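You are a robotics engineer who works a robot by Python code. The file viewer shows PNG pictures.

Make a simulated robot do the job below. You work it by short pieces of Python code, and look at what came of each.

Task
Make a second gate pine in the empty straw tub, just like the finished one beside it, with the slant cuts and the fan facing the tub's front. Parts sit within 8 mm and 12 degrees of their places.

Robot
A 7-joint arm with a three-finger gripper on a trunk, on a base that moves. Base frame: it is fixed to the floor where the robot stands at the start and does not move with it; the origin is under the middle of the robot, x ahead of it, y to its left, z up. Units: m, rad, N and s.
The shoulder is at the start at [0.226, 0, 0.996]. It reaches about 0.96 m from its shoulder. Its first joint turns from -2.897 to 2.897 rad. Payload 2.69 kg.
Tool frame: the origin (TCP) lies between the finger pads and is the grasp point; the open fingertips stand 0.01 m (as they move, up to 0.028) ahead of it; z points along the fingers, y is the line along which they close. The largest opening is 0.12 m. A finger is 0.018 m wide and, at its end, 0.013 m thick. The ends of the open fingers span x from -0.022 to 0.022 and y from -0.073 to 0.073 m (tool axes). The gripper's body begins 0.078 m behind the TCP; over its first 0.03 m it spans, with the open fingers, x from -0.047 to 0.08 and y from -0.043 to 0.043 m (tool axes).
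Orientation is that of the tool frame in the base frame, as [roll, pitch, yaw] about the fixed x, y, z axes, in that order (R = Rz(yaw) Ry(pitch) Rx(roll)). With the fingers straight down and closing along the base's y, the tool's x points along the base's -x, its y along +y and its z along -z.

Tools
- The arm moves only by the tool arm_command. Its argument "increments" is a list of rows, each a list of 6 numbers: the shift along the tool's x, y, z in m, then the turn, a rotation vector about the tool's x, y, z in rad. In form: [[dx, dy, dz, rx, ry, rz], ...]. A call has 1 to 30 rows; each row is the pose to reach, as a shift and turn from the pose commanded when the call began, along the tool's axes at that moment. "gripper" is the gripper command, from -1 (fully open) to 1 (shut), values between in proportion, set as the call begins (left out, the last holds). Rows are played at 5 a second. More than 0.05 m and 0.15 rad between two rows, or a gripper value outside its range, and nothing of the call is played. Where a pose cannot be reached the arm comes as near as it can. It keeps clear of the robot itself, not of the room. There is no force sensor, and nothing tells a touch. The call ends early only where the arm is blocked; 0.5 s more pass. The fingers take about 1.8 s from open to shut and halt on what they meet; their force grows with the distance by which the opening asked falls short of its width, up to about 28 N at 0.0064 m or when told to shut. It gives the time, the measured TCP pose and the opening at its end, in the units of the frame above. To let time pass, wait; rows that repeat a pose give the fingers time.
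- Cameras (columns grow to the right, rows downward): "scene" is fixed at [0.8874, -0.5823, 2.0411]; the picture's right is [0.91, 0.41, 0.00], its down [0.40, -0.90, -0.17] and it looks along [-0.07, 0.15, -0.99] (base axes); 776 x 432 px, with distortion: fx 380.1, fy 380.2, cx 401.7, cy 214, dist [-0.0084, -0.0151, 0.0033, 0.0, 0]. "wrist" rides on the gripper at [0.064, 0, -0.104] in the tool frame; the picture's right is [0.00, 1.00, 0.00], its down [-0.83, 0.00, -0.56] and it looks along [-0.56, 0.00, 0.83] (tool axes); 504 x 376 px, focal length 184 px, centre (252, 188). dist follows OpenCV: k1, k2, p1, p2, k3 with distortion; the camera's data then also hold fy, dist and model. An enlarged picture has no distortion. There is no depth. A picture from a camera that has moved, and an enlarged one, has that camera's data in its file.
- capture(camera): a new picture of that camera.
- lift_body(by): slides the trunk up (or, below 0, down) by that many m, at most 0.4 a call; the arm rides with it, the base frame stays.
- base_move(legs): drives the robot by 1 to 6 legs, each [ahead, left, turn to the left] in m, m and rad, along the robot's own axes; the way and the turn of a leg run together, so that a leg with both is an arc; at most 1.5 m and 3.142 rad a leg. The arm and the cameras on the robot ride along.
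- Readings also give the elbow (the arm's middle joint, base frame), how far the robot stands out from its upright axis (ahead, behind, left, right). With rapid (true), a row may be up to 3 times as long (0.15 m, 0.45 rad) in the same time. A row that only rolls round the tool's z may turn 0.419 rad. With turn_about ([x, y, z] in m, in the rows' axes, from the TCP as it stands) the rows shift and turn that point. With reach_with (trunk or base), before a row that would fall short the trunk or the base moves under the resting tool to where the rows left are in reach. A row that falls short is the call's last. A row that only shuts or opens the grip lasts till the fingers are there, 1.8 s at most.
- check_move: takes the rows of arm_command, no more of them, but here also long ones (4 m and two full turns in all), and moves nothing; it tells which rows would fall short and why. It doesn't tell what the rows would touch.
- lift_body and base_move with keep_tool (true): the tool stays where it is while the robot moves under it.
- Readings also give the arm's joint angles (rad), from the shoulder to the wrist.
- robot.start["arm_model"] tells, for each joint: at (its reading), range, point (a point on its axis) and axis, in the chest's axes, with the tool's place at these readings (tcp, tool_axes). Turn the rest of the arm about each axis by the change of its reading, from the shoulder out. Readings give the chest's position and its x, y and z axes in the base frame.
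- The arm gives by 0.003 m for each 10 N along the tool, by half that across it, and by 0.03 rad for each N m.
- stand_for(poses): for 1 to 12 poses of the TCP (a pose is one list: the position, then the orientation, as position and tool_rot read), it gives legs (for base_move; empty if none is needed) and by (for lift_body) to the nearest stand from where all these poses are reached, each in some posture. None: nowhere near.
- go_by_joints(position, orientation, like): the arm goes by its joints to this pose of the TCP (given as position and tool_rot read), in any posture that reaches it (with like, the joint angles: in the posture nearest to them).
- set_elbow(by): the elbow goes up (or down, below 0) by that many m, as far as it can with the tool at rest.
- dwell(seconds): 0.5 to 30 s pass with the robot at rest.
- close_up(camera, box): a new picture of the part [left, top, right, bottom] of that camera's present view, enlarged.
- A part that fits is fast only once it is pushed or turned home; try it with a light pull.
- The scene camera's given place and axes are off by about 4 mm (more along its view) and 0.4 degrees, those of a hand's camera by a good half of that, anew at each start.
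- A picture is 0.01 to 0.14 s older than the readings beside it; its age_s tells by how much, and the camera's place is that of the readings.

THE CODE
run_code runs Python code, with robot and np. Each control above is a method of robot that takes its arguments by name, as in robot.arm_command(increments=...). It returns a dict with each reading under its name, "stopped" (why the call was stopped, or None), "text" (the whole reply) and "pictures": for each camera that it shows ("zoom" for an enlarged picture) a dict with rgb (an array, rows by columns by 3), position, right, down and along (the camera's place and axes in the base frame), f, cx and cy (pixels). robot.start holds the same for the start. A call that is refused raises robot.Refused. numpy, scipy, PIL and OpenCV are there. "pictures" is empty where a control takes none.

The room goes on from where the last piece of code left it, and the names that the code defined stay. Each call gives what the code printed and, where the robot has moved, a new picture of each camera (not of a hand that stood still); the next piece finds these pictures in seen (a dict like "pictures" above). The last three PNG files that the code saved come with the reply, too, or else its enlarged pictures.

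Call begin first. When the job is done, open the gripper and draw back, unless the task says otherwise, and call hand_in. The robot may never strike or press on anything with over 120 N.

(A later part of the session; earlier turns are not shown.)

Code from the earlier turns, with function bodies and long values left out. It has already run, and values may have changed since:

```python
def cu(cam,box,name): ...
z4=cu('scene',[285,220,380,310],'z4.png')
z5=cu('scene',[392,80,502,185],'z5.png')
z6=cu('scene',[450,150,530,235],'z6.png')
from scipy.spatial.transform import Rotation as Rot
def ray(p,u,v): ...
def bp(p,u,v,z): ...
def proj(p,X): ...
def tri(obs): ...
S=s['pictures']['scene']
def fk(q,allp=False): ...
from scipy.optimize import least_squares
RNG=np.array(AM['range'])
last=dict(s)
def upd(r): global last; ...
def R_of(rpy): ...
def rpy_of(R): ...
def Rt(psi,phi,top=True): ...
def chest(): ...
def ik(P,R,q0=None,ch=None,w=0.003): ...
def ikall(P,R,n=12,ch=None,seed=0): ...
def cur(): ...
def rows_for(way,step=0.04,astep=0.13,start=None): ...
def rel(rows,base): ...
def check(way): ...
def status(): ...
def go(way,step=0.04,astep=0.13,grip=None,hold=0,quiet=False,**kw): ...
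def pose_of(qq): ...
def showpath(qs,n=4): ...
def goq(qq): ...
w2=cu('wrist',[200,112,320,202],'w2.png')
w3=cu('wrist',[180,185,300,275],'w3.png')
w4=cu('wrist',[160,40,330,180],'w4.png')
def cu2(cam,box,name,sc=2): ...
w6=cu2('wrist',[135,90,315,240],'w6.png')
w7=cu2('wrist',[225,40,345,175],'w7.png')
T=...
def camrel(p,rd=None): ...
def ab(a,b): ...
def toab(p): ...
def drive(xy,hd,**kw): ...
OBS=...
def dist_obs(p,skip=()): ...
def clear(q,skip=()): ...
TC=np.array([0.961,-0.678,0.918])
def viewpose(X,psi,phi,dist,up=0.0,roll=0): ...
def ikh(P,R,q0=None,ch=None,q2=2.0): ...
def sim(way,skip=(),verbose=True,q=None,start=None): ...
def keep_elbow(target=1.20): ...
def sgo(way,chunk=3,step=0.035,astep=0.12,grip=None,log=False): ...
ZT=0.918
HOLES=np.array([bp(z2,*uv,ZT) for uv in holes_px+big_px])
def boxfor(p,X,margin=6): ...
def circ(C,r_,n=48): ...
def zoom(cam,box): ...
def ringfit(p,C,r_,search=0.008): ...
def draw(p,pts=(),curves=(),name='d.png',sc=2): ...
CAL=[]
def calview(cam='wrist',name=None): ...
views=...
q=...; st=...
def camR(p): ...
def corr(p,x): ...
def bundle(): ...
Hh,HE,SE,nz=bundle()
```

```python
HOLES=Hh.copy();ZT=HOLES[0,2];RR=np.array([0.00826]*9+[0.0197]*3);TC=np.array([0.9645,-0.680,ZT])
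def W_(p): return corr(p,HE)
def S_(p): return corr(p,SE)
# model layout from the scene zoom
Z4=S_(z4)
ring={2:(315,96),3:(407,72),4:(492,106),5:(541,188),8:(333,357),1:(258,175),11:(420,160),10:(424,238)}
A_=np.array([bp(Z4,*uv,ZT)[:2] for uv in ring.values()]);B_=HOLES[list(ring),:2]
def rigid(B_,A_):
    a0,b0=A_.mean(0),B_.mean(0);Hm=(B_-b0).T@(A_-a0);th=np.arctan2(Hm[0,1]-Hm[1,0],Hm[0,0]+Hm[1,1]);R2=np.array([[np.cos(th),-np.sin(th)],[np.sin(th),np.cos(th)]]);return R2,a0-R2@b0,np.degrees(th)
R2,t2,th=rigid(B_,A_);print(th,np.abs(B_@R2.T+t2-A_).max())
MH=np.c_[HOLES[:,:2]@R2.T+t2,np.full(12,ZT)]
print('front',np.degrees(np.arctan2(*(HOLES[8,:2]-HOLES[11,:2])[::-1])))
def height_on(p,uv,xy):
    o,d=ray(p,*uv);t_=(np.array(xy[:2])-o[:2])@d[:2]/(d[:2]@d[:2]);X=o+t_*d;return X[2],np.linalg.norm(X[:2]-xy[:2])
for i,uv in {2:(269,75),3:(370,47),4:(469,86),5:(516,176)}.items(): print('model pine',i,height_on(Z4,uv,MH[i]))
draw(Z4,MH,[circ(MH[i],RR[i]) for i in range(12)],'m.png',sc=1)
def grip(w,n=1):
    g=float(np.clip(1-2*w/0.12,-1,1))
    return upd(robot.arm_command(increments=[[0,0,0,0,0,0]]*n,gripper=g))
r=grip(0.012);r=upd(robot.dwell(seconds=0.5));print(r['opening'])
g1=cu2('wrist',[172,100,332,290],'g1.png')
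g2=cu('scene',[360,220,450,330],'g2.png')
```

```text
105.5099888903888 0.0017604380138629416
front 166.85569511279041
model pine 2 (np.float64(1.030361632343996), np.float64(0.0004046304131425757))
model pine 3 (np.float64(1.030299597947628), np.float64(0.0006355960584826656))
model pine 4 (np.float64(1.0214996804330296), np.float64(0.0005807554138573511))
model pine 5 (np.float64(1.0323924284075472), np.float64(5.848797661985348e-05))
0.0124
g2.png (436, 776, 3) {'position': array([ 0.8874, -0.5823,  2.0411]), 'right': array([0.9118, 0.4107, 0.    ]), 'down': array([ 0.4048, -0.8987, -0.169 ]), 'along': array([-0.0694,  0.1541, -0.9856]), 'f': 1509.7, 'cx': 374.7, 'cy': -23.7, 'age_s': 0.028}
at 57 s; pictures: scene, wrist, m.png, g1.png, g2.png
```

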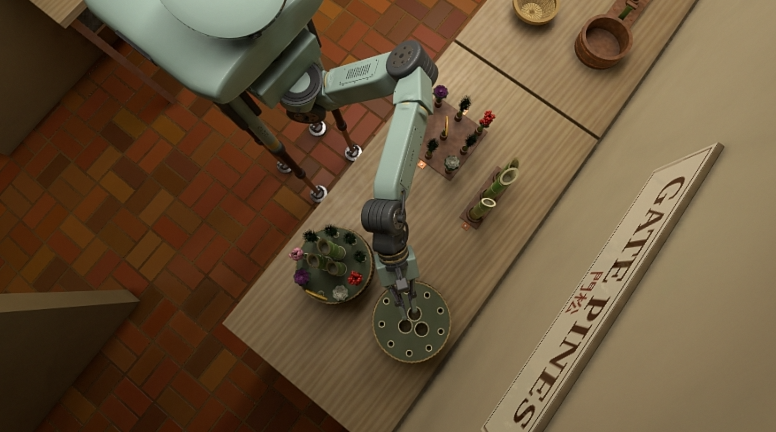

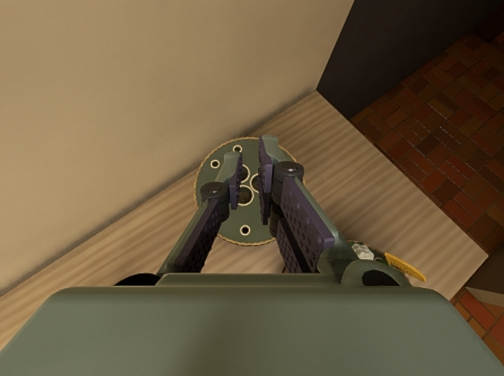

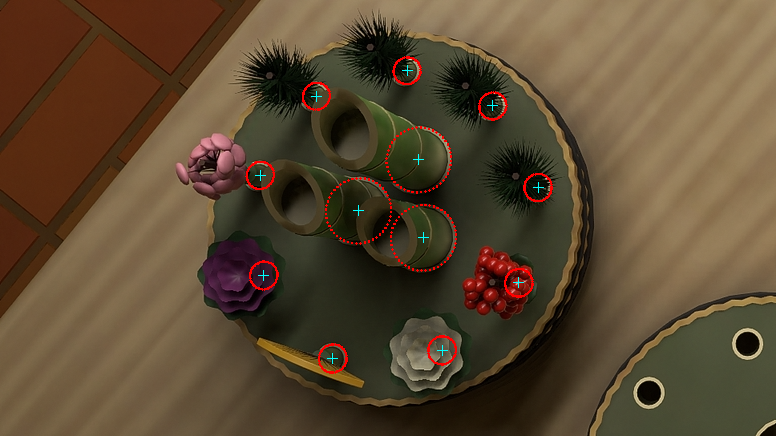

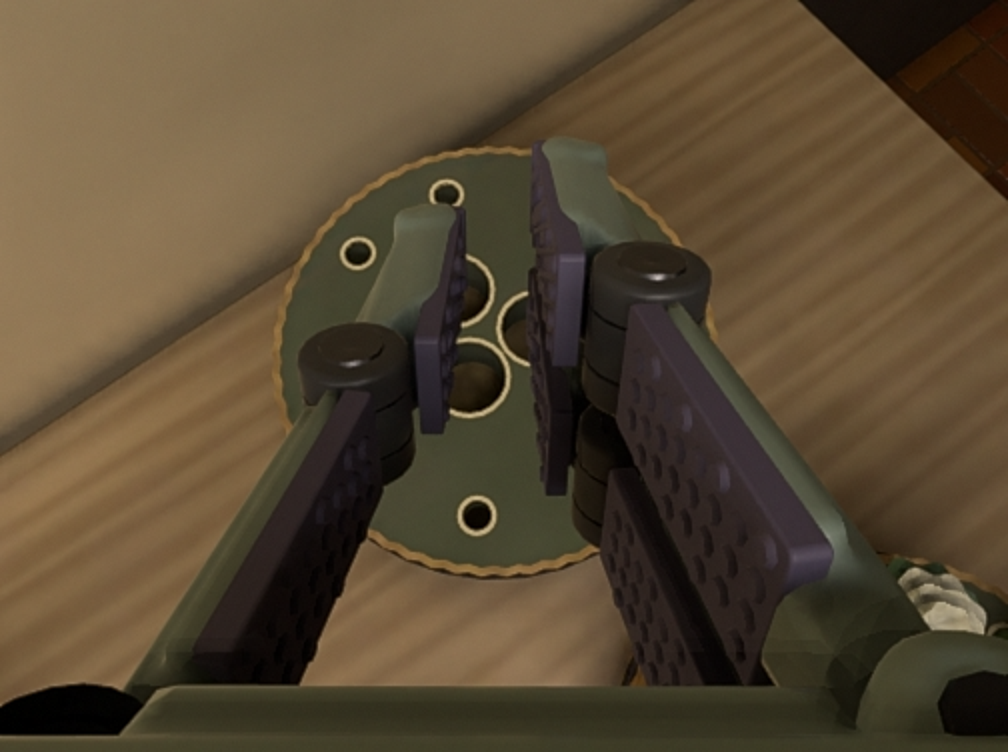

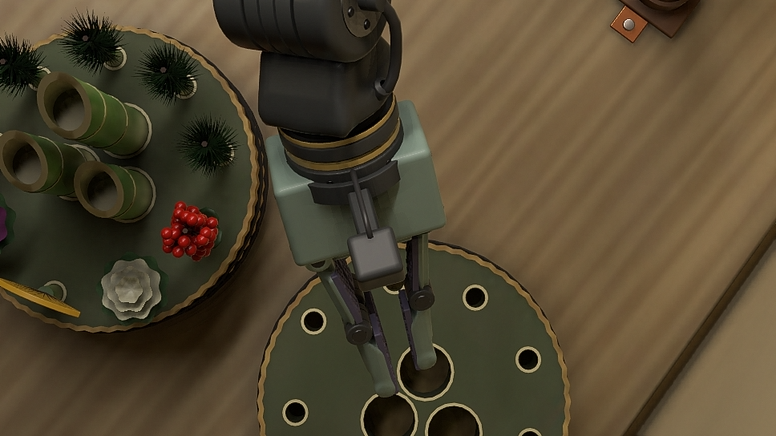

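```python
rels=[camrel(c_['p'],c_['rd']) for c_ in CAL if c_['rd']]
CP=np.mean([a for a,b in rels],0);CR=Rot.from_matrix([b for a,b in rels]).mean().as_matrix();print(CP,CR)
def tool_of(p):   # tool pose from an uncorrected wrist picture
    R=camR(p)@CR.T;return np.array(p['position'])-R@CP,R
def intool(p):    # corrected camera expressed in the tool frame
    q=dict(p);q['position']=CP.copy();q['right'],q['down'],q['along']=CR.T;return corr(q,HE)
G1=intool(g1)
def bpx(p,u,v,x,ax=0):
    o,d=ray(p,u,v);return o+d*(x-o[ax])/d[ax]
for nm,uv,x in [('single tip',(465,210),0.009),('single rear',(438,340),0.009),('single rear low',(444,432),-0.009),('pair tip',(533,143),0.022),('pair rear',(556,256),0.022),('pair rear low',(553,364),0.004),('pair2 rear low',(547,493),-0.022),('knuckle L',(299,360),0.011),('knuckle R',(711,268),0.024)]:
    print(nm,bpx(G1,*uv,x))
W3,W4,W6,Z5,W2,W7,Z6=W_(w3),W_(w4),W_(w6),S_(z5),W_(w2),W_(w7),S_(z6)
mp={id(w3):W3,id(w4):W4,id(w6):W6,id(z5):Z5,id(w2):W2,id(w7):W7,id(z6):Z6}
for k,v in T.items(): print(k,*tri([(mp[id(p)],u,v_) for p,u,v_ in v]))
```

```text
[ 0.0636 -0.0007 -0.1043] [[ 0.0052 -0.8309 -0.5564]
 [ 1.      0.004   0.0035]
 [-0.0007 -0.5564  0.8309]]
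single tip [ 0.009  -0.0061  0.0221]
single rear [ 0.009 -0.008 -0.023]
single rear low [-0.009  -0.0079 -0.0213]
pair tip [0.022  0.0064 0.022 ]
pair rear [ 0.022   0.0077 -0.023 ]
pair rear low [ 0.004   0.0082 -0.0215]
pair2 rear low [-0.022   0.0085 -0.0213]
knuckle L [ 0.011  -0.025  -0.0309]
knuckle R [ 0.024   0.0257 -0.03  ]
plum sock [ 0.7386 -0.0732  0.8327] [0.0008, 0.0014, 0.0017]
plum stemtop [ 0.7413 -0.0754  0.8771] [0.0006, 0.0011, 0.0005]
plum top [ 0.7497 -0.0801  0.97  ] [0.0004, 0.0004]
pineFR sock [ 0.7199 -0.1562  0.8327] [0.0006, 0.0007, 0.0006]
pineFR stemtop [ 0.7277 -0.1595  0.874 ] [0.0005, 0.0005]
fan sock [ 0.8195 -0.0924  0.8335] [0.0009, 0.001, 0.0013]
fan stemtop [ 0.8236 -0.0918  0.876 ] [0.0, 0.0]
fan L [ 0.8102 -0.0643  0.9012] [0.0053, 0.0017, 0.0038]
fan R [ 0.8331 -0.1213  0.9028] [0.0014, 0.0007, 0.0017]
pineL sock [ 0.8385 -0.0094  0.8354] [0.0005, 0.0006, 0.0007]
pineB sock [ 0.9037 -0.1114  0.8357] [0.0008, 0.0015, 0.0011]
pineB stemtop [ 0.9114 -0.1141  0.8756] [0.0009, 0.0009]
board FL [0.7403 0.0398 0.8017] [0.0002, 0.0002]
board FR [ 0.6906 -0.174   0.8026] [0.0007, 0.0003, 0.0004]
tall tip [ 1.0451 -0.2081  1.0963] [0.0026, 0.0027, 0.0021]
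tall low [ 1.0286 -0.2391  1.0353] [0.0002, 0.0002]
mid tip [ 1.0324 -0.3162  1.0443] [0.0001, 0.0001]
mid low [ 1.0148 -0.2811  0.9853] [0.0007, 0.0007]
short tip [ 1.0495 -0.1349  0.9943] [0.0008, 0.0008]
mid sock [ 1.02   -0.2969  0.8278] [0.001, 0.0016, 0.0019]
short sock [ 1.0574 -0.1494  0.8257] [0.0008, 0.0008]
at 57 s; pictures: none, as the robot has not moved
```

```python
RC=np.array([0.8205,-0.0925]);ZS=0.834
def sock(i,j): return np.r_[RC+ab(0.0845*i,0.0845*j),ZS]
SOCK={'purple':sock(-1,1),'plum':sock(-1,0),'pineFR':sock(-1,-1),'pineL':sock(0,1),'fan':sock(0,0),'pineMR':sock(0,-1),'berry':sock(1,1),'pineB':sock(1,0),'white':sock(1,-1)}
for k,v in SOCK.items(): print(k,v)
OBS['model']=(np.array([0.690,-0.630]),0.115,1.05);OBS['modelbam']=(np.array([0.688,-0.615]),0.055,1.165);OBS['tub']=(TC[:2],0.118,0.912)
print(MH.mean(0))
def chest_at(xy,hd,z=1.032):
    h=np.radians(hd);R=Rot.from_euler('z',h).as_matrix();return np.r_[np.array(xy)+0.126*R[:2,0],z],R
def clear2(q,ch,skip=()):
    global last
    old=last;last=dict(last);last['chest position']=ch[0];last['chest axes']=ch[1].T
    try: return clear(q,skip)
    finally: last=old
QN=np.array([-0.7,2.0,1.4,1.8,1.7,0.9,-0.7])
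def evalstand(poses,a,b,hd,skip=(),q0=None,z=1.032):
    ch=chest_at(ab(a,b),hd,z);q=QN if q0 is None else q0;out=[]
    for P,R in poses:
        q,e,pts=ikh(P,R,q,ch);m=np.minimum(q-RNG[:,0],RNG[:,1]-q);m[1]=9
        out.append((round(e,4),round(m.min(),2),clear2(q,ch,skip),q.round(2)))
    return out
def graspose(X,psi,phi,zc=0.010,dz=0.0,back=0.0):
    R=Rt(psi,phi);h=np.array([np.cos(np.radians(psi)),np.sin(np.radians(psi)),0])
    return np.array(X)+[0,0,dz]-zc*R[:,2]-back*h,R
for nm,psi,stands in [('pineFR',-45,[(0.0,0.1),(-0.1,0.1),(0.0,0.3),(0.1,0.4),(0.1,0.5)]),('pineL',-75,[(0.1,0.4),(0.1,0.6),(0.25,0.6),(0.0,0.3)])]:
    X=SOCK[nm]+[0,0,0.031]
    poses=[graspose(X,psi,30,back=0.07),graspose(X,psi,30),graspose(X,psi,30,dz=0.22)]
    for a,b in stands:
        print(nm,a,b)
        for o in evalstand(poses,a,b,-13.6,skip=('rack',)): print('   ',o)
for i in (5,6,3):
    X=HOLES[i]+[0,0,0.031]
    poses=[graspose(X,-75,30,dz=0.06),graspose(X,-75,30),graspose(X,-75,30,back=0.07)]
    for a,b in [(0.26,-0.13),(0.26,-0.25),(0.18,-0.25)]:
        print(i,a,b)
        for o in evalstand(poses,a,b,-13.6,skip=('tub',)): print('   ',o)
```

```text
purple [0.7582 0.0095 0.834 ]
plum [ 0.7384 -0.0726  0.834 ]
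pineFR [ 0.7185 -0.1548  0.834 ]
pineL [ 0.8404 -0.0104  0.834 ]
fan [ 0.8205 -0.0925  0.834 ]
pineMR [ 0.8006 -0.1746  0.834 ]
berry [ 0.9225 -0.0302  0.834 ]
pineB [ 0.9026 -0.1124  0.834 ]
white [ 0.8828 -0.1945  0.834 ]
[ 0.6903 -0.6231  0.9111]
pineFR 0.0 0.1
    (np.float64(0.0), np.float64(0.02), (np.float64(0.142), 'cam', 'table'), array([-1.44,  1.89,  1.85,  2.54,  2.84,  0.48, -1.47]))
    (np.float64(0.0), np.float64(0.02), (np.float64(0.075), 'hand', 'table'), array([-1.2 ,  1.92,  1.87,  2.38,  2.84,  0.51, -1.59]))
    (np.float64(0.0), np.float64(0.31), (np.float64(0.295), 'hand', 'table'), array([-1.36,  2.  ,  1.21,  2.25,  1.64,  0.65, -0.74]))
pineFR -0.1 0.1
    (np.float64(0.0), np.float64(0.03), (np.float64(0.142), 'cam', 'table'), array([-1.2 ,  1.95,  1.91,  2.24,  2.84,  0.35, -1.57]))
    (np.float64(0.0), np.float64(0.02), (np.float64(0.075), 'hand', 'table'), array([-0.99,  1.98,  1.97,  2.06,  2.84,  0.33, -1.68]))
    (np.float64(0.0), np.float64(0.62), (np.float64(0.295), 'hand', 'table'), array([-1.14,  2.  ,  1.37,  1.95,  1.58,  0.61, -0.56]))
pineFR 0.0 0.3
    (np.float64(0.0), np.float64(0.07), (np.float64(0.142), 'cam', 'table'), array([-0.67,  1.98,  1.9 ,  2.47,  2.79,  1.01, -1.89]))
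    (np.float64(0.0), np.float64(0.12), (np.float64(0.075), 'hand', 'table'), array([-0.53,  2.  ,  1.94,  2.26,  2.74,  0.9 , -1.88]))
    (np.float64(0.0), np.float64(0.43), (np.float64(0.295), 'hand', 'table'), array([-0.71,  2.  ,  1.28,  2.14,  2.01,  1.03, -1.22]))
pineFR 0.1 0.4
    (np.float64(0.0), np.float64(0.06), (np.float64(0.142), 'cam', 'table'), array([-0.2 ,  1.99,  1.9 ,  2.51,  2.62,  1.41, -2.09]))
    (np.float64(0.0), np.float64(0.25), (np.float64(0.075), 'hand', 'table'), array([-0.17,  2.  ,  1.93,  2.31,  2.61,  1.24, -2.02]))
    (np.float64(0.0), np.float64(0.38), (np.float64(0.295), 'hand', 'table'), array([-0.35,  2.  ,  1.25,  2.18,  2.08,  1.37, -1.47]))
pineFR 0.1 0.5
    (np.float64(0.0), np.float64(0.32), (np.float64(0.142), 'cam', 'table'), array([ 0.1 ,  1.99,  1.93,  2.24,  2.5 ,  1.39, -2.08]))
    (np.float64(0.0), np.float64(0.37), (np.float64(0.075), 'hand', 'table'), array([ 0.13,  2.  ,  1.99,  2.04,  2.49,  1.22, -2.01]))
    (np.float64(0.0), np.float64(0.6), (np.float64(0.295), 'hand', 'table'), array([-0.04,  2.01,  1.39,  1.93,  2.14,  1.41, -1.47]))
pineL 0.1 0.4
    (np.float64(0.0), np.float64(0.28), (np.float64(0.075), 'hand', 'table'), array([-1.16,  1.92,  1.89,  2.29,  1.27,  0.06,  0.23]))
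    (np.float64(0.0), np.float64(0.38), (np.float64(0.075), 'hand', 'table'), array([-0.95,  1.9 ,  1.89,  2.18,  2.19,  0.11, -0.77]))
    (np.float64(0.0), np.float64(0.5), (np.float64(0.295), 'hand', 'table'), array([-1.07,  1.98,  1.31,  2.06,  1.05,  0.54,  0.04]))
pineL 0.1 0.6
    (np.float64(0.0), np.float64(0.05), (np.float64(0.075), 'hand', 'table'), array([-0.56,  1.95,  1.92,  2.18,  2.82,  0.39, -1.6 ]))
    (np.float64(0.0), np.float64(0.03), (np.float64(0.075), 'hand', 'table'), array([-0.34,  1.99,  2.01,  1.98,  2.83,  0.34, -1.73]))
    (np.float64(0.0), np.float64(0.7), (np.float64(0.295), 'hand', 'table'), array([-0.5 ,  2.  ,  1.41,  1.87,  1.63,  0.63, -0.6 ]))
pineL 0.25 0.6
    (np.float64(0.0093), np.float64(0.02), (np.float64(0.074), 'hand', 'table'), array([-0.53,  1.89,  1.85,  2.55,  2.84,  0.8 , -1.67]))
    (np.float64(0.0), np.float64(0.02), (np.float64(0.075), 'hand', 'table'), array([-0.33,  1.98,  1.91,  2.38,  2.84,  0.76, -1.81]))
    (np.float64(0.0), np.float64(0.32), (np.float64(0.248), 'upper', 'table'), array([-0.52,  2.  ,  1.21,  2.25,  1.88,  0.86, -1.08]))
pineL 0.0 0.3
    (np.float64(0.0), np.float64(0.63), (np.float64(0.075), 'hand', 'table'), array([-1.15,  1.89,  1.94,  1.89,  0.12,  0.4 ,  1.45]))
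    (np.float64(0.0), np.float64(0.52), (np.float64(0.075), 'hand', 'table'), array([-0.93,  1.97,  2.04,  1.81, -0.24,  0.32,  1.67]))
    (np.float64(0.0), np.float64(0.86), (np.float64(0.295), 'hand', 'table'), array([-1.07,  2.03,  1.51,  1.7 ,  0.48,  0.66,  0.75]))
5 0.26 -0.13
    (np.float64(0.0), np.float64(0.77), (0.085, 'upper', 'rack'), array([-0.36,  1.95,  1.79,  1.4 ,  0.92,  0.4 ,  0.27]))
    (np.float64(0.0), np.float64(0.58), (0.083, 'fore', 'model'), array([-0.32,  1.97,  1.98,  1.43,  0.63,  0.24,  0.51]))
    (np.float64(0.0), np.float64(0.65), (0.086, 'upper', 'rack'), array([-0.52,  2.  ,  1.92,  1.65,  0.69,  0.2 ,  0.49]))
5 0.26 -0.25
    (np.float64(0.0), np.float64(0.84), (0.095, 'fore', 'model'), array([-0.64,  1.94,  1.73,  1.52,  0.7 ,  0.45,  0.57]))
    (np.float64(0.0), np.float64(0.65), (0.076, 'fore', 'model'), array([-0.59,  1.97,  1.92,  1.55,  0.36,  0.31,  0.89]))
    (np.float64(0.0), np.float64(0.69), (0.09, 'hand', 'model'), array([-0.79,  1.99,  1.88,  1.71,  0.29,  0.32,  1.  ]))
5 0.18 -0.25
    (np.float64(0.0), np.float64(0.69), (0.077, 'fore', 'model'), array([-0.42,  1.92,  1.88,  1.11,  0.38,  0.6 ,  0.89]))
    (np.float64(0.0), np.float64(0.42), (0.055, 'fore', 'model'), array([-0.36,  1.97,  2.15,  1.15, -0.08,  0.51,  1.24]))
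    (np.float64(0.0), np.float64(0.5), (0.088, 'fore', 'model'), array([-0.57,  2.  ,  2.07,  1.35, -0.07,  0.48,  1.3 ]))
6 0.26 -0.13
    (np.float64(0.0), np.float64(0.84), (0.045, 'hand', 'model'), array([-0.42,  1.98,  1.73,  1.62,  1.29,  0.36, -0.15]))
    (np.float64(0.0), np.float64(0.66), (0.031, 'fore', 'model'), array([-0.38,  2.  ,  1.91,  1.64,  1.35,  0.19, -0.23]))
    (np.float64(0.0), np.float64(0.72), (0.034, 'hand', 'model'), array([-0.59,  2.  ,  1.83,  1.85,  1.51,  0.19, -0.34]))
6 0.26 -0.25
    (np.float64(0.0), np.float64(0.82), (0.045, 'hand', 'model'), array([-0.72,  1.96,  1.66,  1.75,  0.97,  0.38,  0.26]))
    (np.float64(0.0), np.float64(0.73), (0.031, 'fore', 'model'), array([-0.68,  1.98,  1.84,  1.78,  0.8 ,  0.22,  0.44]))
    (np.float64(0.0), np.float64(0.64), (0.034, 'hand', 'model'), array([-0.89,  1.99,  1.79,  1.93,  0.68,  0.23,  0.61]))
6 0.18 -0.25
    (np.float64(0.0), np.float64(0.8), (0.045, 'hand', 'model'), array([-0.56,  1.94,  1.77,  1.41,  0.63,  0.48,  0.64]))
    (np.float64(0.0), np.float64(0.6), (0.027, 'fore', 'model'), array([-0.51,  1.97,  1.97,  1.44,  0.25,  0.35,  0.98]))
    (np.float64(0.0), np.float64(0.64), (0.034, 'hand', 'model'), array([-0.71,  2.  ,  1.92,  1.61,  0.2 ,  0.34,  1.07]))
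3 0.26 -0.13
    (np.float64(0.0), np.float64(0.78), (np.float64(0.064), 'hand', 'wall'), array([-0.52,  1.94,  1.79,  1.35,  0.59,  0.5 ,  0.68]))
    (np.float64(0.0), np.float64(0.57), (0.051, 'fore', 'rb_mid'), array([-0.47,  1.97,  2.  ,  1.38,  0.19,  0.37,  1.02]))
    (np.float64(0.0), np.float64(0.62), (0.021, 'fore', 'rb_mid'), array([-0.67,  2.  ,  1.95,  1.56,  0.16,  0.36,  1.1 ]))
3 0.26 -0.25
    (np.float64(0.0), np.float64(0.79), (np.float64(0.064), 'hand', 'wall'), array([-0.74,  1.93,  1.77,  1.38,  0.39,  0.61,  0.95]))
    (np.float64(0.0), np.float64(0.57), (np.float64(0.064), 'hand', 'wall'), array([-0.69,  1.98,  2.  ,  1.41,  0.02,  0.51,  1.27]))
    (np.float64(0.0), np.float64(0.6), (0.028, 'fore', 'rb_mid'), array([-0.86,  2.  ,  1.96,  1.53, -0.01,  0.55,  1.36]))
3 0.18 -0.25
    (np.float64(0.0), np.float64(0.59), (np.float64(0.064), 'hand', 'wall'), array([-0.46,  1.91,  1.98,  0.9 ,  0.14,  0.82,  1.15]))
    (np.float64(0.0), np.float64(0.23), (np.float64(0.064), 'hand', 'wall'), array([-0.38,  1.96,  2.34,  0.94, -0.35,  0.76,  1.46]))
    (np.float64(0.0), np.float64(0.32), (0.028, 'fore', 'rb_mid'), array([-0.57,  2.  ,  2.25,  1.13, -0.31,  0.75,  1.51]))
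at 57 s; pictures: none, as the robot has not moved
```

```python
PLACE=(0.22,-0.22);PICK=(0.05,0.42)
def relbase(ahead,left,z):
    x,y,h=last['robot x, y, heading']
    return np.array([x+ahead*np.cos(h)-left*np.sin(h),y+ahead*np.sin(h)+left*np.cos(h),z])
def carry(psi=-70,phi=30,z=1.20): return (relbase(0.78,-0.16,z),Rt(psi,phi))
grip(0.035)
sim([carry()]);sgo([carry()]);status()
drive(ab(*PICK),-13.6)
for nm,psi in [('pineFR',-45),('pineL',-75),('berry',-75),('pineB',-75)]:
    X=SOCK[nm]+[0,0,0.031]
    poses=[graspose(X,psi,30,back=0.07),graspose(X,psi,30),graspose(X,psi,30,dz=0.2)]
    print(nm)
    for o in evalstand(poses,*PICK,-13.6,skip=('rack',),z=0.90): print('   ',o)
```

```text
sim: err 0.0 clear (0.1, 'upper', 'rack') q [-1.    1.99  1.16  1.7   0.94  0.84  0.15] elbow [ 0.69 -0.04  1.19]
t 60.4 P [ 0.9397 -0.5198  1.1987] rpy [ 3.136 -1.052 -1.221] open 0.0353 
 q [-0.939  1.871  1.07   1.702  1.105  0.951  0.066] elbow [0.7163, -0.0435, 1.1547] chest [0.3387, -0.2153, 1.0305] stopped None
base [0.1497, 0.3838, -0.24] [0.0553 0.4082] None
t 65.1 P [0.8724 0.0508 1.1976] rpy [ 3.135 -1.052 -1.222] open 0.0353 
 q [-0.939  1.871  1.07   1.703  1.107  0.951  0.065] elbow [0.6474, 0.527, 1.1534] chest [0.2726, 0.355, 1.0311] stopped None
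pineFR
    (np.float64(0.0), np.float64(0.23), (np.float64(0.142), 'cam', 'table'), array([-0.38,  2.  ,  1.46,  2.34,  2.27,  1.31, -1.68]))
    (np.float64(0.0), np.float64(0.44), (np.float64(0.075), 'hand', 'table'), array([-0.3 ,  2.  ,  1.56,  2.13,  2.28,  1.19, -1.6 ]))
    (np.float64(0.0), np.float64(0.57), (np.float64(0.275), 'hand', 'table'), array([-0.25,  2.01,  1.1 ,  1.83,  1.97,  1.44, -1.14]))
pineL
    (np.float64(0.0), np.float64(0.46), (np.float64(0.075), 'hand', 'table'), array([-1.13,  1.96,  1.54,  2.11,  0.92,  0.37,  0.34]))
    (np.float64(0.0), np.float64(0.58), (np.float64(0.075), 'hand', 'table'), array([-0.92,  2.  ,  1.62,  1.99,  1.03,  0.32,  0.17]))
    (np.float64(0.0), np.float64(0.87), (np.float64(0.266), 'fore', 'table'), array([-0.86,  2.01,  1.17,  1.7 ,  0.98,  0.83,  0.09]))
berry
    (np.float64(0.0), np.float64(0.76), (np.float64(0.075), 'hand', 'table'), array([-0.95,  1.95,  1.64,  1.81,  0.68,  0.44,  0.62]))
    (np.float64(0.0), np.float64(0.83), (np.float64(0.075), 'hand', 'table'), array([-0.75,  2.  ,  1.74,  1.67,  0.62,  0.39,  0.61]))
    (np.float64(0.0), np.float64(1.13), (0.231, 'hand', 'rb_short'), array([-0.69,  2.02,  1.31,  1.37,  0.87,  0.87,  0.32]))
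pineB
    (np.float64(0.0), np.float64(0.77), (np.float64(0.075), 'hand', 'table'), array([-0.77,  1.96,  1.66,  1.79,  0.96,  0.37,  0.27]))
    (np.float64(0.0), np.float64(0.8), (np.float64(0.075), 'hand', 'table'), array([-0.56,  2.  ,  1.76,  1.61,  0.89,  0.34,  0.29]))
    (np.float64(0.0), np.float64(1.15), (0.191, 'cam', 'rb_tall'), array([-0.49,  2.01,  1.33,  1.31,  1.03,  0.85,  0.17]))
at 65 s; pictures: scene, wrist
```

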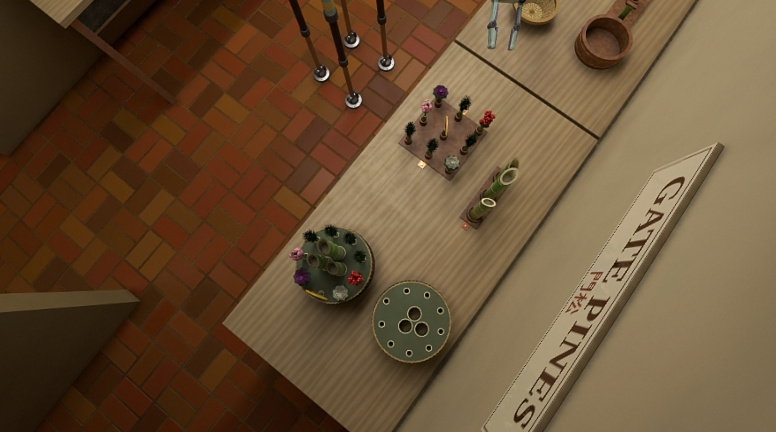

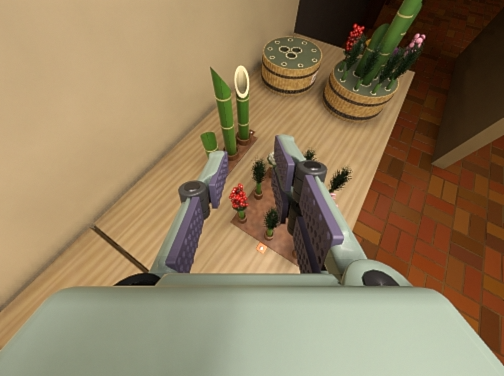

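```python
TZ=1.032
def trunk(z,keep=False):
    global TZ
    TZ=z;by=min(z-last['chest position'][2],last['trunk travel left (down, up)'][1]-0.001)
    if abs(by)>0.004: upd(robot.lift_body(by=float(by),keep_tool=keep))
def keep_elbow():
    if abs(last['chest position'][2]-TZ)>0.02: trunk(TZ,True)
    cz=last['chest position'][2]
    if last['elbow'][2]<cz+0.118: upd(robot.set_elbow(by=float(cz+0.165-last['elbow'][2])))
trunk(0.90,True);status()
X=SOCK['pineFR']+[0,0,0.031]
way=[graspose(X,-35,30,back=0.07,dz=0.22),graspose(X,-35,30,back=0.07,dz=0.01)]
sim(way,skip=('rack',))
sgo(way);status()
```

```text
t 67.8 P [0.8733 0.049  1.1982] rpy [ 3.137 -1.052 -1.225] open 0.0353 
 q [-0.806  2.061  0.956  1.337  0.988  1.176  0.126] elbow [0.6444, 0.4737, 1.0882] chest [0.2712, 0.3551, 0.9001] stopped None
sim: err 0.0 clear (np.float64(0.152), 'cam', 'table') q [-0.25  2.    1.45  2.3   2.21  1.56 -1.79] elbow [0.69 0.3  1.05]
t 73.5 P [ 0.6553 -0.1101  0.8834] rpy [ 3.131 -1.048 -0.601] open 0.0354 
 q [-0.225  1.866  1.381  2.293  2.262  1.667 -1.698] elbow [0.7082, 0.2916, 1.011] chest [0.2736, 0.3555, 0.899] stopped None
at 74 s; pictures: scene, wrist
```

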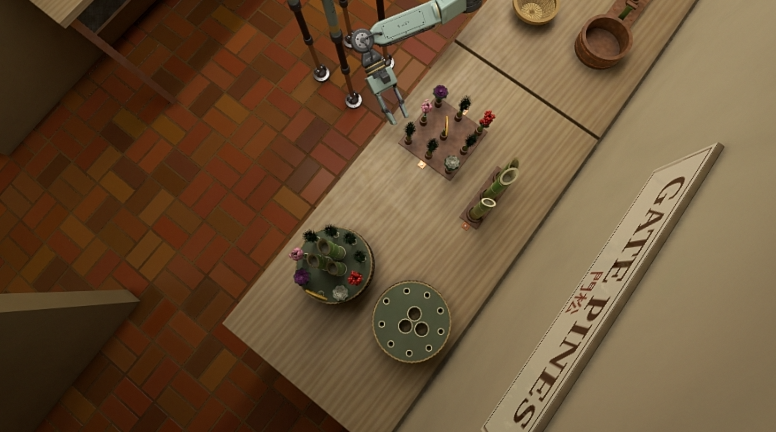

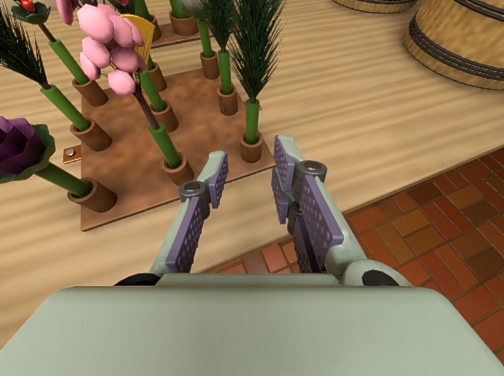

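```python
def wz(box): 
    p=zoom('wrist',box);return W_(p),p
def vline(X,z0,z1,n=12): return np.array([[X[0],X[1],z] for z in np.linspace(z0,z1,n)])
pA,pA0=wz([210,85,295,170])
X=SOCK['pineFR']
draw(pA,[X,X+[0,0,0.042]],[circ(X,0.0125),circ(X,0.009),circ(X+[0,0,0.042],0.0055),circ(X-[0,0,0.029],0.0125)],'d.png')
print(tool_of(pA0))
```

```text
(array([ 0.6548, -0.1109,  0.8836]), array([[ 0.4107, -0.5733,  0.709 ],
       [-0.2842, -0.8193, -0.4979],
       [ 0.8664,  0.003 , -0.4994]]))
at 74 s; pictures: d.png
```

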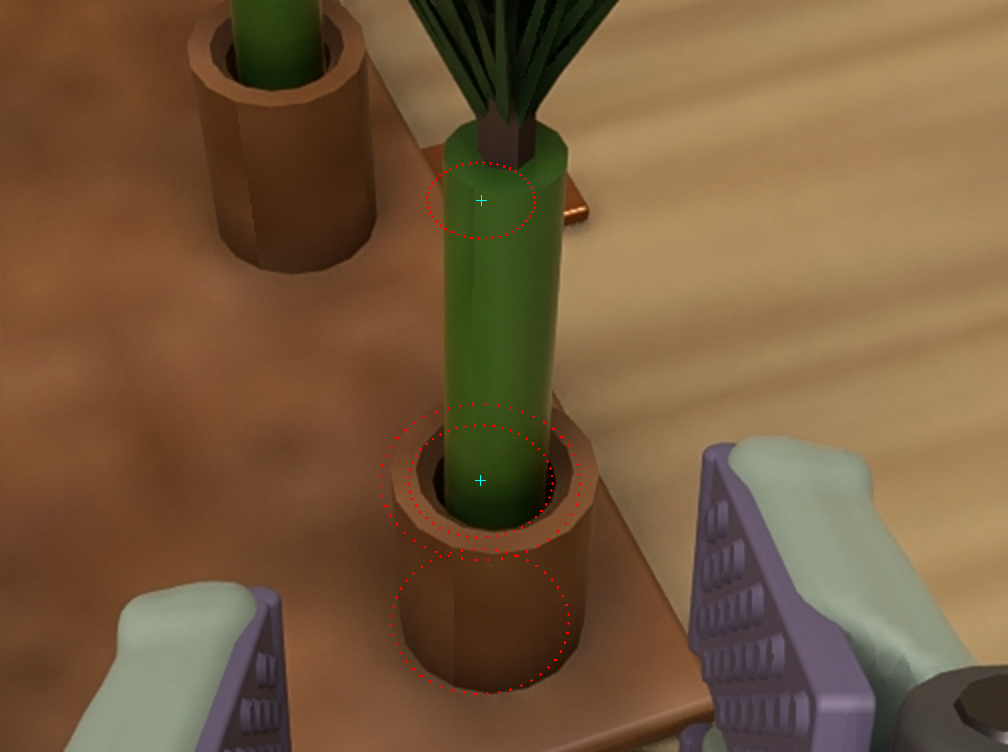

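```python
def h2(u,v,sc=2): return (u+0.5)/sc-0.5,(v+0.5)/sc-0.5
Xs=bp(pA,*h2(495,474),ZS);print('sock',Xs,'stem top',height_on(pA,h2(506,152),Xs))
print('base',height_on(pA,h2(492,693),Xs[:2]-0.013*np.array([np.cos(np.radians(-35)),np.sin(np.radians(-35))])))
X=Xs+[0,0,0.031]
sgo([graspose(X,-35,30,back=0.028,dz=0.004)]);status()
pB,pB0=wz([210,110,295,210])
draw(pB,[Xs,Xs+[0,0,0.046]],[circ(Xs,0.013),circ(Xs,0.0095),circ(Xs+[0,0,0.046],0.006)],'d.png')
```

```text
sock [ 0.7183 -0.1568  0.834 ] stem top (np.float64(0.8809139003894275), np.float64(0.00065436670514279))
base (np.float64(0.8045054369289568), np.float64(0.00010180648091559967))
t 75.2 P [ 0.689  -0.1347  0.8765] rpy [ 3.134 -1.045 -0.6  ] open 0.0353 
 q [-0.223  1.888  1.457  2.189  2.292  1.546 -1.669] elbow [0.7115, 0.2906, 1.0174] chest [0.2721, 0.3568, 0.8997] stopped None
at 75 s; pictures: scene, wrist, d.png
```

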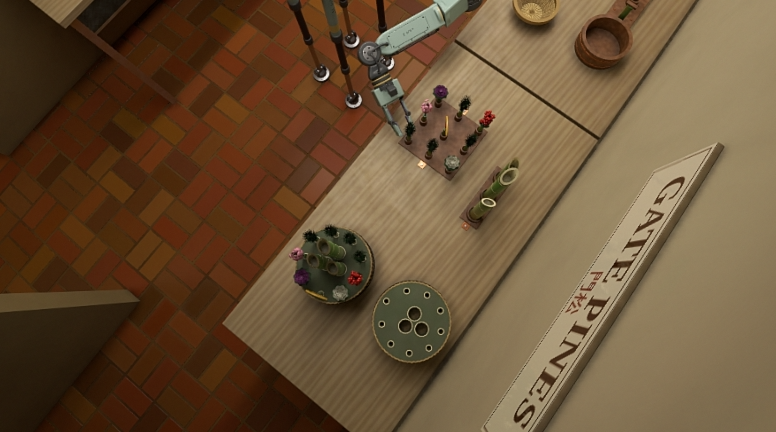

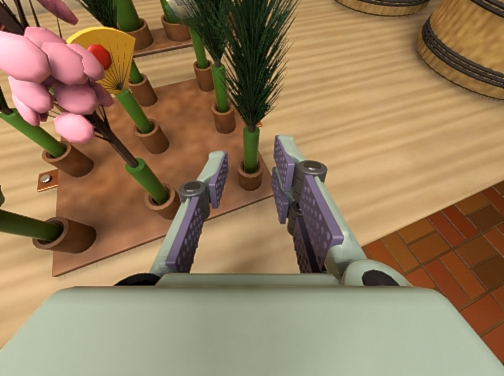

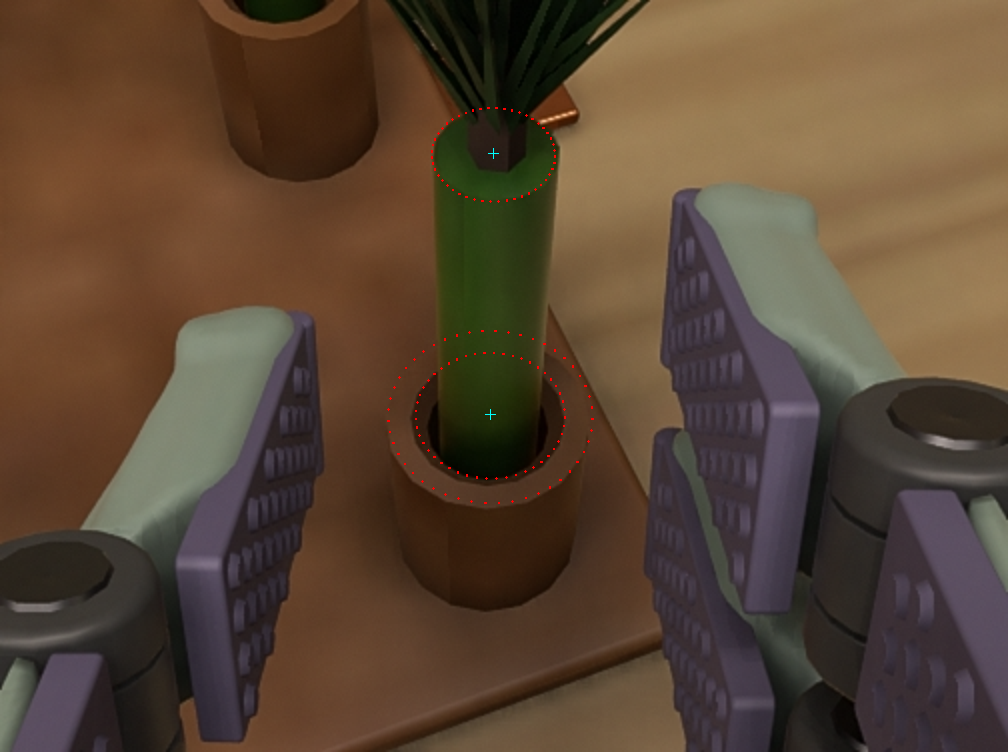

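```python
def snap():
    return robot.capture(camera='wrist')['pictures']['wrist']
def cmd(rows,base,grip=None,hold=0):
    a=dict(increments=rel(rows+[rows[-1]]*hold,base))
    if grip is not None:a['gripper']=grip
    r=upd(robot.arm_command(**a))
    if r['stopped']: print('!!',r['text']);raise RuntimeError('stopped')
    return r
def fine(P,R,step=0.01,tol=0.0006,n=2,verbose=True):
    for k in range(n+1):
        base=tool_of(snap());e=np.array(P)-base[0];ea=Rot.from_matrix(R@base[1].T).as_rotvec()
        if (np.linalg.norm(e)<tol and np.linalg.norm(ea)<0.005) or k==n: break
        cmd(rows_for([(P,R)],step,0.06,base),base,hold=1)
    if verbose: print('fine: err',e,ea)
    return base
def shift(d,step=0.01,Rw=None,hold=1):
    base=tool_of(snap())
    return cmd(rows_for([(base[0]+np.array(d),base[1] if Rw is None else Rw@base[1])],step,0.06,base),base,hold=hold)
top,_=tri([(pA,*h2(506,152)),(pB,*h2(496,153))]);sk,_=tri([(pA,*h2(495,474)),(pB,*h2(489,420))]);print(top,sk)
Xg=np.r_[(bp(pB,*h2(496,153),0.880)[:2]*0.65+bp(pB,*h2(490,420),0.8335)[:2]*0.35),0.8655];print(Xg)
PG=graspose(Xg,-35,30,zc=0.008)
fine(*PG)
r=grip(0.016);r=grip(0.007);r=upd(robot.dwell(seconds=0.5));print(r['opening'])
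pC,pC0=wz([210,130,295,250])
draw(pC,[],[circ(Xs,0.013),circ(Xs+[0,0,0.046],0.006)],'d.png')
print(tool_of(pC0))
```

```text
[ 0.7155 -0.1554  0.8834] [ 0.7156 -0.1548  0.8378]
[ 0.7181 -0.1569  0.8655]
fine: err [-0.0014  0.0001 -0.0014] [ 0.0047 -0.0007  0.0038]
0.0133
(array([ 0.7137, -0.1528,  0.8708]), array([[ 0.4086, -0.577 ,  0.7072],
       [-0.2855, -0.8168, -0.5014],
       [ 0.8669,  0.0029, -0.4984]]))
at 79 s; pictures: scene, wrist, d.png
```

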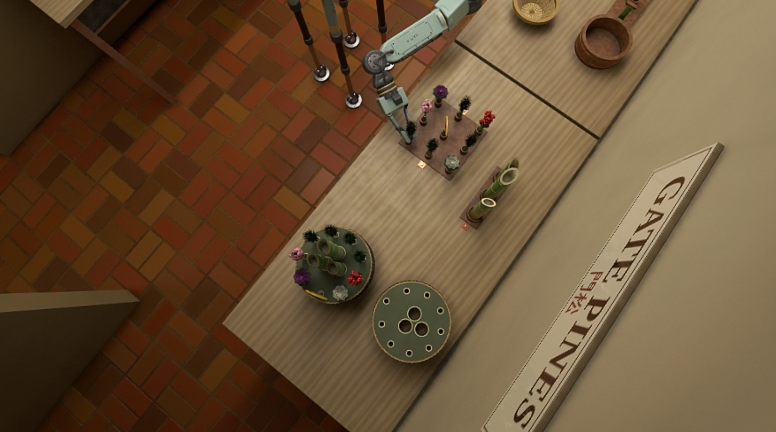

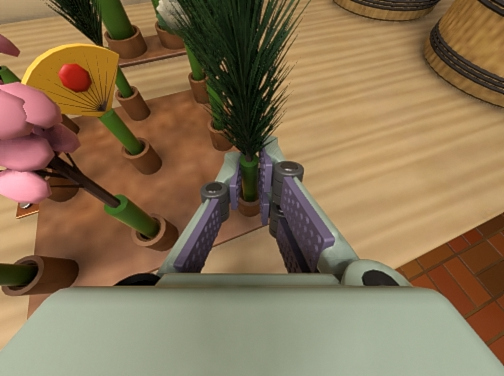

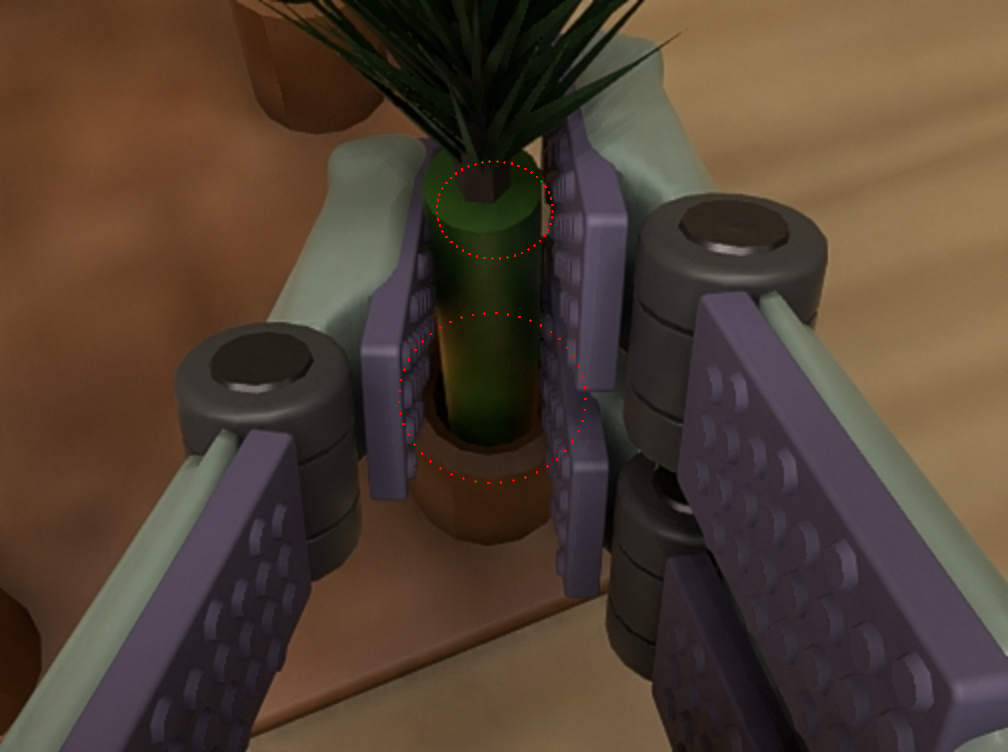

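```python
shift([0,0,0.02],step=0.007);print(last['opening'])
shift([0,0,0.04],step=0.015);status()
pD,pD0=wz([215,150,290,250])
draw(pD,name='d.png')
```

```text
0.0133
t 81.3 P [ 0.7127 -0.1529  0.9318] rpy [ 3.138 -1.046 -0.609] open 0.0133 
 q [-0.206  1.876  1.339  2.053  2.239  1.552 -1.499] elbow [0.7077, 0.2899, 1.0165] chest [0.2721, 0.3568, 0.8995] stopped None
at 81 s; pictures: scene, wrist, d.png
```

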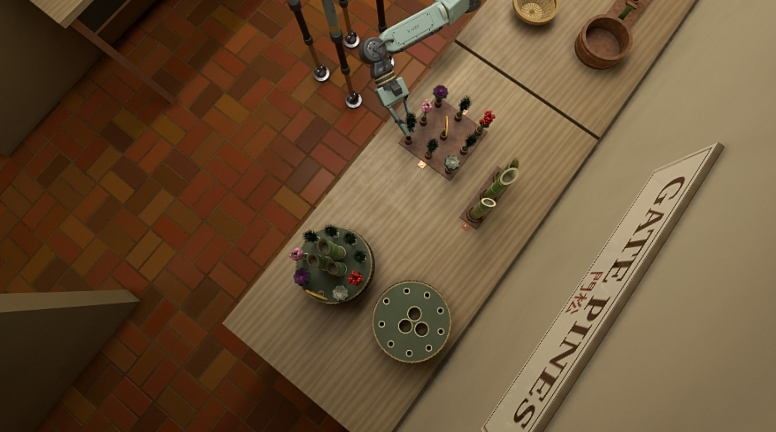

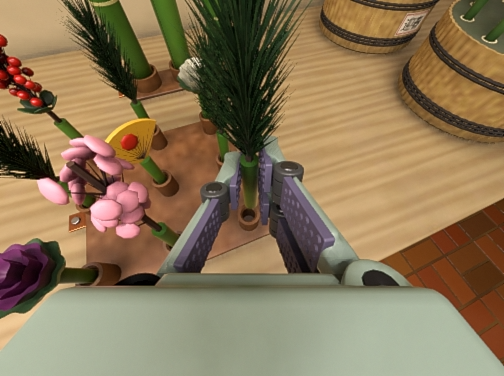

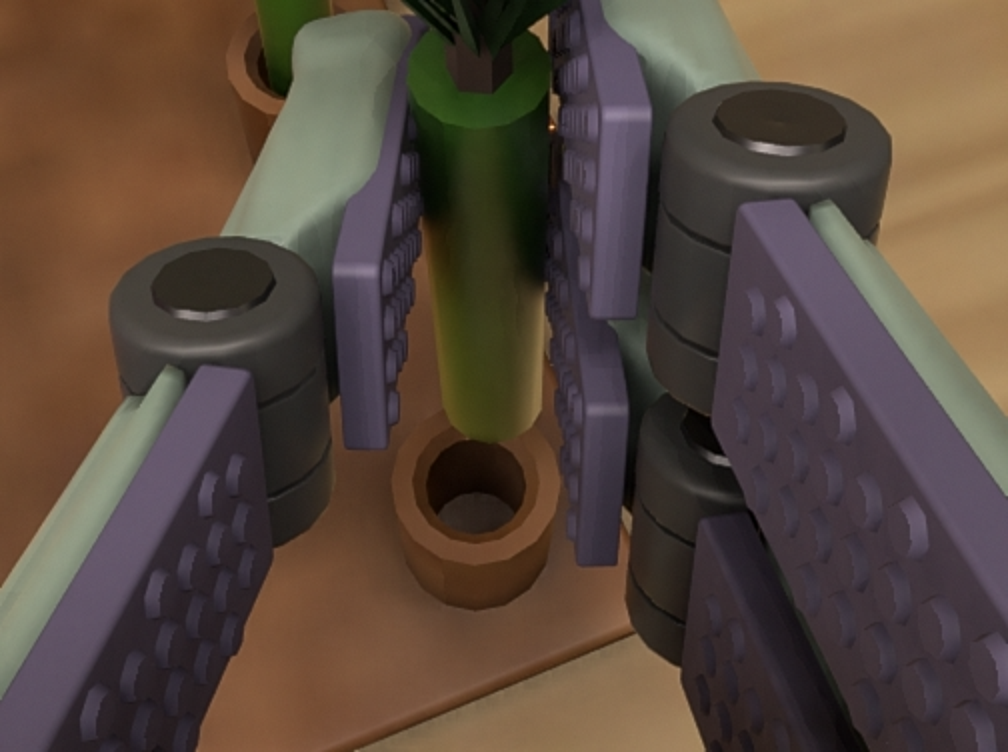

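```python
def sz(X,half=0.05):
    uv=proj(S,np.array(X))[0];hw=65;hh=36
    return S_(zoom('scene',[max(0,uv[0]-hw),max(0,uv[1]-hh),uv[0]+hw,uv[1]+hh]))
sA=sz(Xs+[0,0,0.05])
def crop(p,X,hw,hh,sc):
    u,v=proj(p,X)[0];l=int(max(0,u-hw));t=int(max(0,v-hh))
    q=dict(p);q['rgb']=p['rgb'][t:t+2*hh,l:l+2*hw];q['cx']=p['cx']-l;q['cy']=p['cy']-t;return q
cA=crop(sA,Xs+[0,0,0.04],110,95,4)
draw(cA,name='e.png',sc=4)
Dt=intool(pD0)
def widthdepth(p,uv,wpx,D=0.012):
    o,d=ray(p,*uv);dep=p['f']*D/wpx;return o+d*dep/(d@p['along'])
print(widthdepth(Dt,h2(479,72),139/2),widthdepth(Dt,h2(491,398),100/2),widthdepth(Dt,h2(491,398),96/2))
```

```text
[ 0.013  -0.0006  0.0022] [-0.0394  0.0006  0.023 ] [-0.0437  0.0006  0.0284]
at 81 s; pictures: e.png
```

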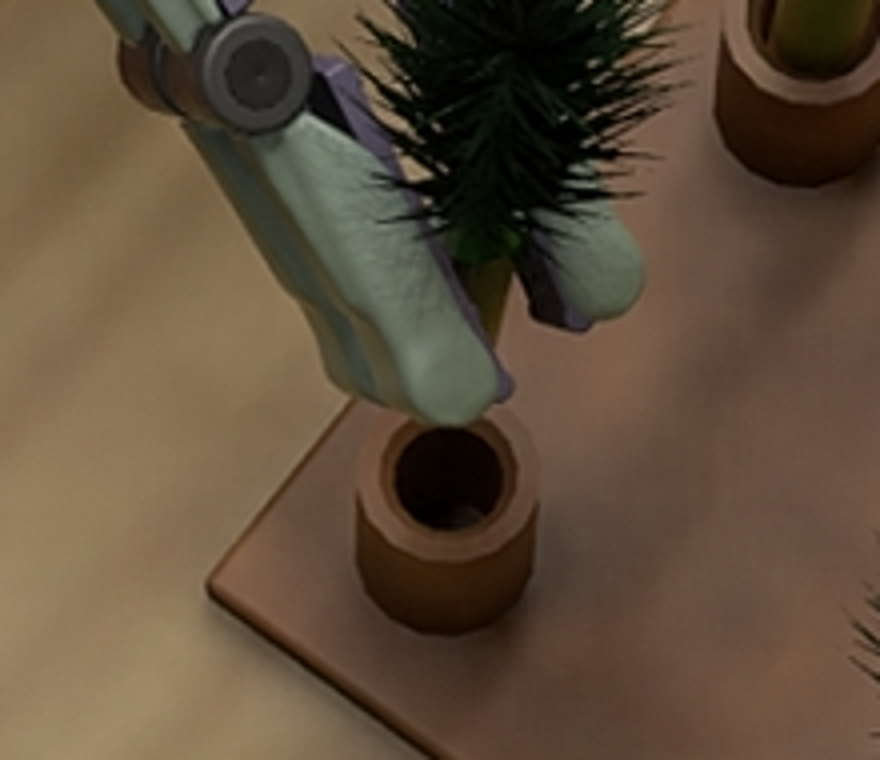

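```python
def showcrop(p,box,sc,name,gain=1.5,curves=(),pts=()):
    l,t,r_,b=box;q=dict(p);q['rgb']=np.clip(p['rgb'][t:b,l:r_].astype(float)*gain,0,255).astype(np.uint8);q['cx']=p['cx']-l;q['cy']=p['cy']-t
    draw(q,pts,curves,name,sc);return q
pE,pE0=wz([208,160,292,222]);Et=intool(pE0);print(pE0['f'],pE0['cx'],pE0['cy'])
showcrop(pE,(180,0,330,330),3,'d.png')
g=pE['rgb'].astype(float)
for v in range(190,275,10):
    row=g[v-1:v+2].mean(0);ex=row[:,1]-row[:,2]
    print(v,ex[208:222].round().astype(int),ex[268:286].round().astype(int))
```

```text
1100.7 264.0 170.0
190 [23 29 38 44 46 45 45 46 45 45 44 43 43 43] [28 27 27 26 26 27 27 27 26 25 25 24 25 25 24 25 26 25]
200 [19 21 28 37 44 46 46 46 46 46 45 45 45 45] [29 29 28 28 28 28 29 29 28 29 28 28 28 28 29 28 28 27]
210 [19 19 21 27 37 44 46 47 47 47 47 47 47 46] [30 30 30 30 29 28 28 28 28 28 28 28 27 28 28 28 28 28]
220 [19 19 20 21 27 37 45 49 50 49 49 48 47 47] [30 30 30 30 29 29 29 29 29 30 29 29 30 30 30 30 30 30]
230 [19 20 20 20 21 26 36 44 47 48 47 47 48 48] [31 30 30 30 30 29 30 30 30 30 31 30 29 31 31 31 31 31]
240 [18 19 18 18 18 19 24 33 42 47 47 47 47 47] [32 32 32 32 31 31 31 31 31 31 32 32 32 32 32 32 32 32]
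250 [19 19 19 19 19 19 20 24 32 41 46 48 48 48] [31 32 32 31 31 32 32 32 32 33 33 33 32 32 33 32 33 34]
260 [19 19 19 20 19 19 19 19 23 31 40 45 47 47] [33 32 32 32 32 32 32 32 32 32 32 33 33 33 32 33 32 34]
270 [19 19 19 19 18 19 20 19 19 20 22 27 35 43] [33 33 32 32 31 32 32 32 32 33 33 33 33 33 34 34 35 36]
at 81 s; pictures: d.png
```

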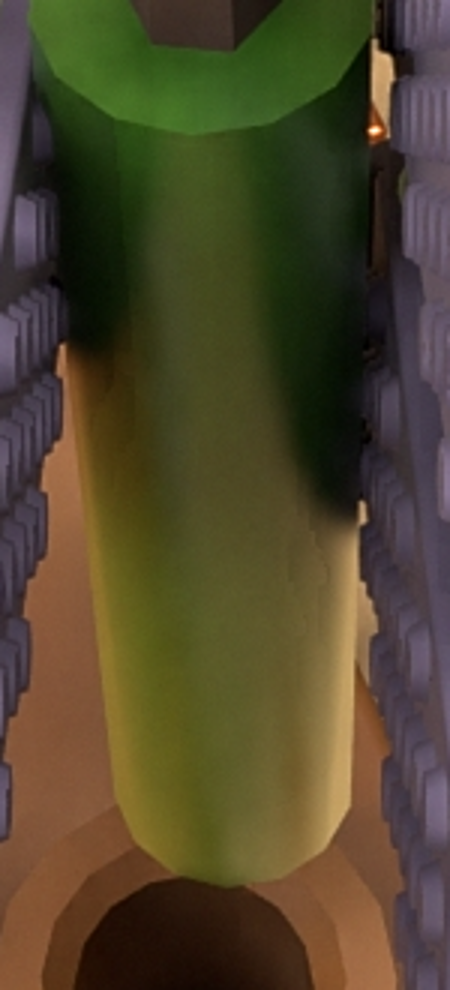

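```python
for nm,tip,sk in [('pineFR',(236,193),(228,247)),('pineMR',(330,261),(312,305)),('pineL',(469,85),(435,146)),('pineB',(495,246),(459,287))]:
    s0=bp(Z5,*sk,0.8335);o,d=ray(Z5,*tip);t_=(s0[:2]-o[:2])@d[:2]/(d[:2]@d[:2]);X=o+t_*d;print(nm,s0,X-s0)
showcrop(Z5,(170,130,400,350),4,'d.png',1.8,curves=[vline(bp(Z5,228,247,0.8335),0.8335,0.98,30),vline(bp(Z5,312,305,0.8335),0.8335,0.98,30)])
Xw=bp(W6,719,582,0.8335);showcrop(W6,(600,0,900,720),1,'e.png',1.5,curves=[vline(Xw,0.8335,0.98,30)])
Xw=bp(W4,324,302,0.8335);showcrop(W4,(260,40,400,350),3,'f.png',1.5,curves=[vline(Xw,0.8335,0.98,30)])
```

```text
pineFR [ 0.7198 -0.1571  0.8335] [0.0036 0.0014 0.1107]
pineMR [ 0.8012 -0.1736  0.8335] [0.0059 0.0012 0.1038]
pineL [ 0.838  -0.008   0.8335] [0.0089 0.0006 0.1137]
pineB [ 0.9027 -0.1108  0.8335] [ 0.0106 -0.0006  0.1039]
at 81 s; pictures: d.png, e.png, f.png
```

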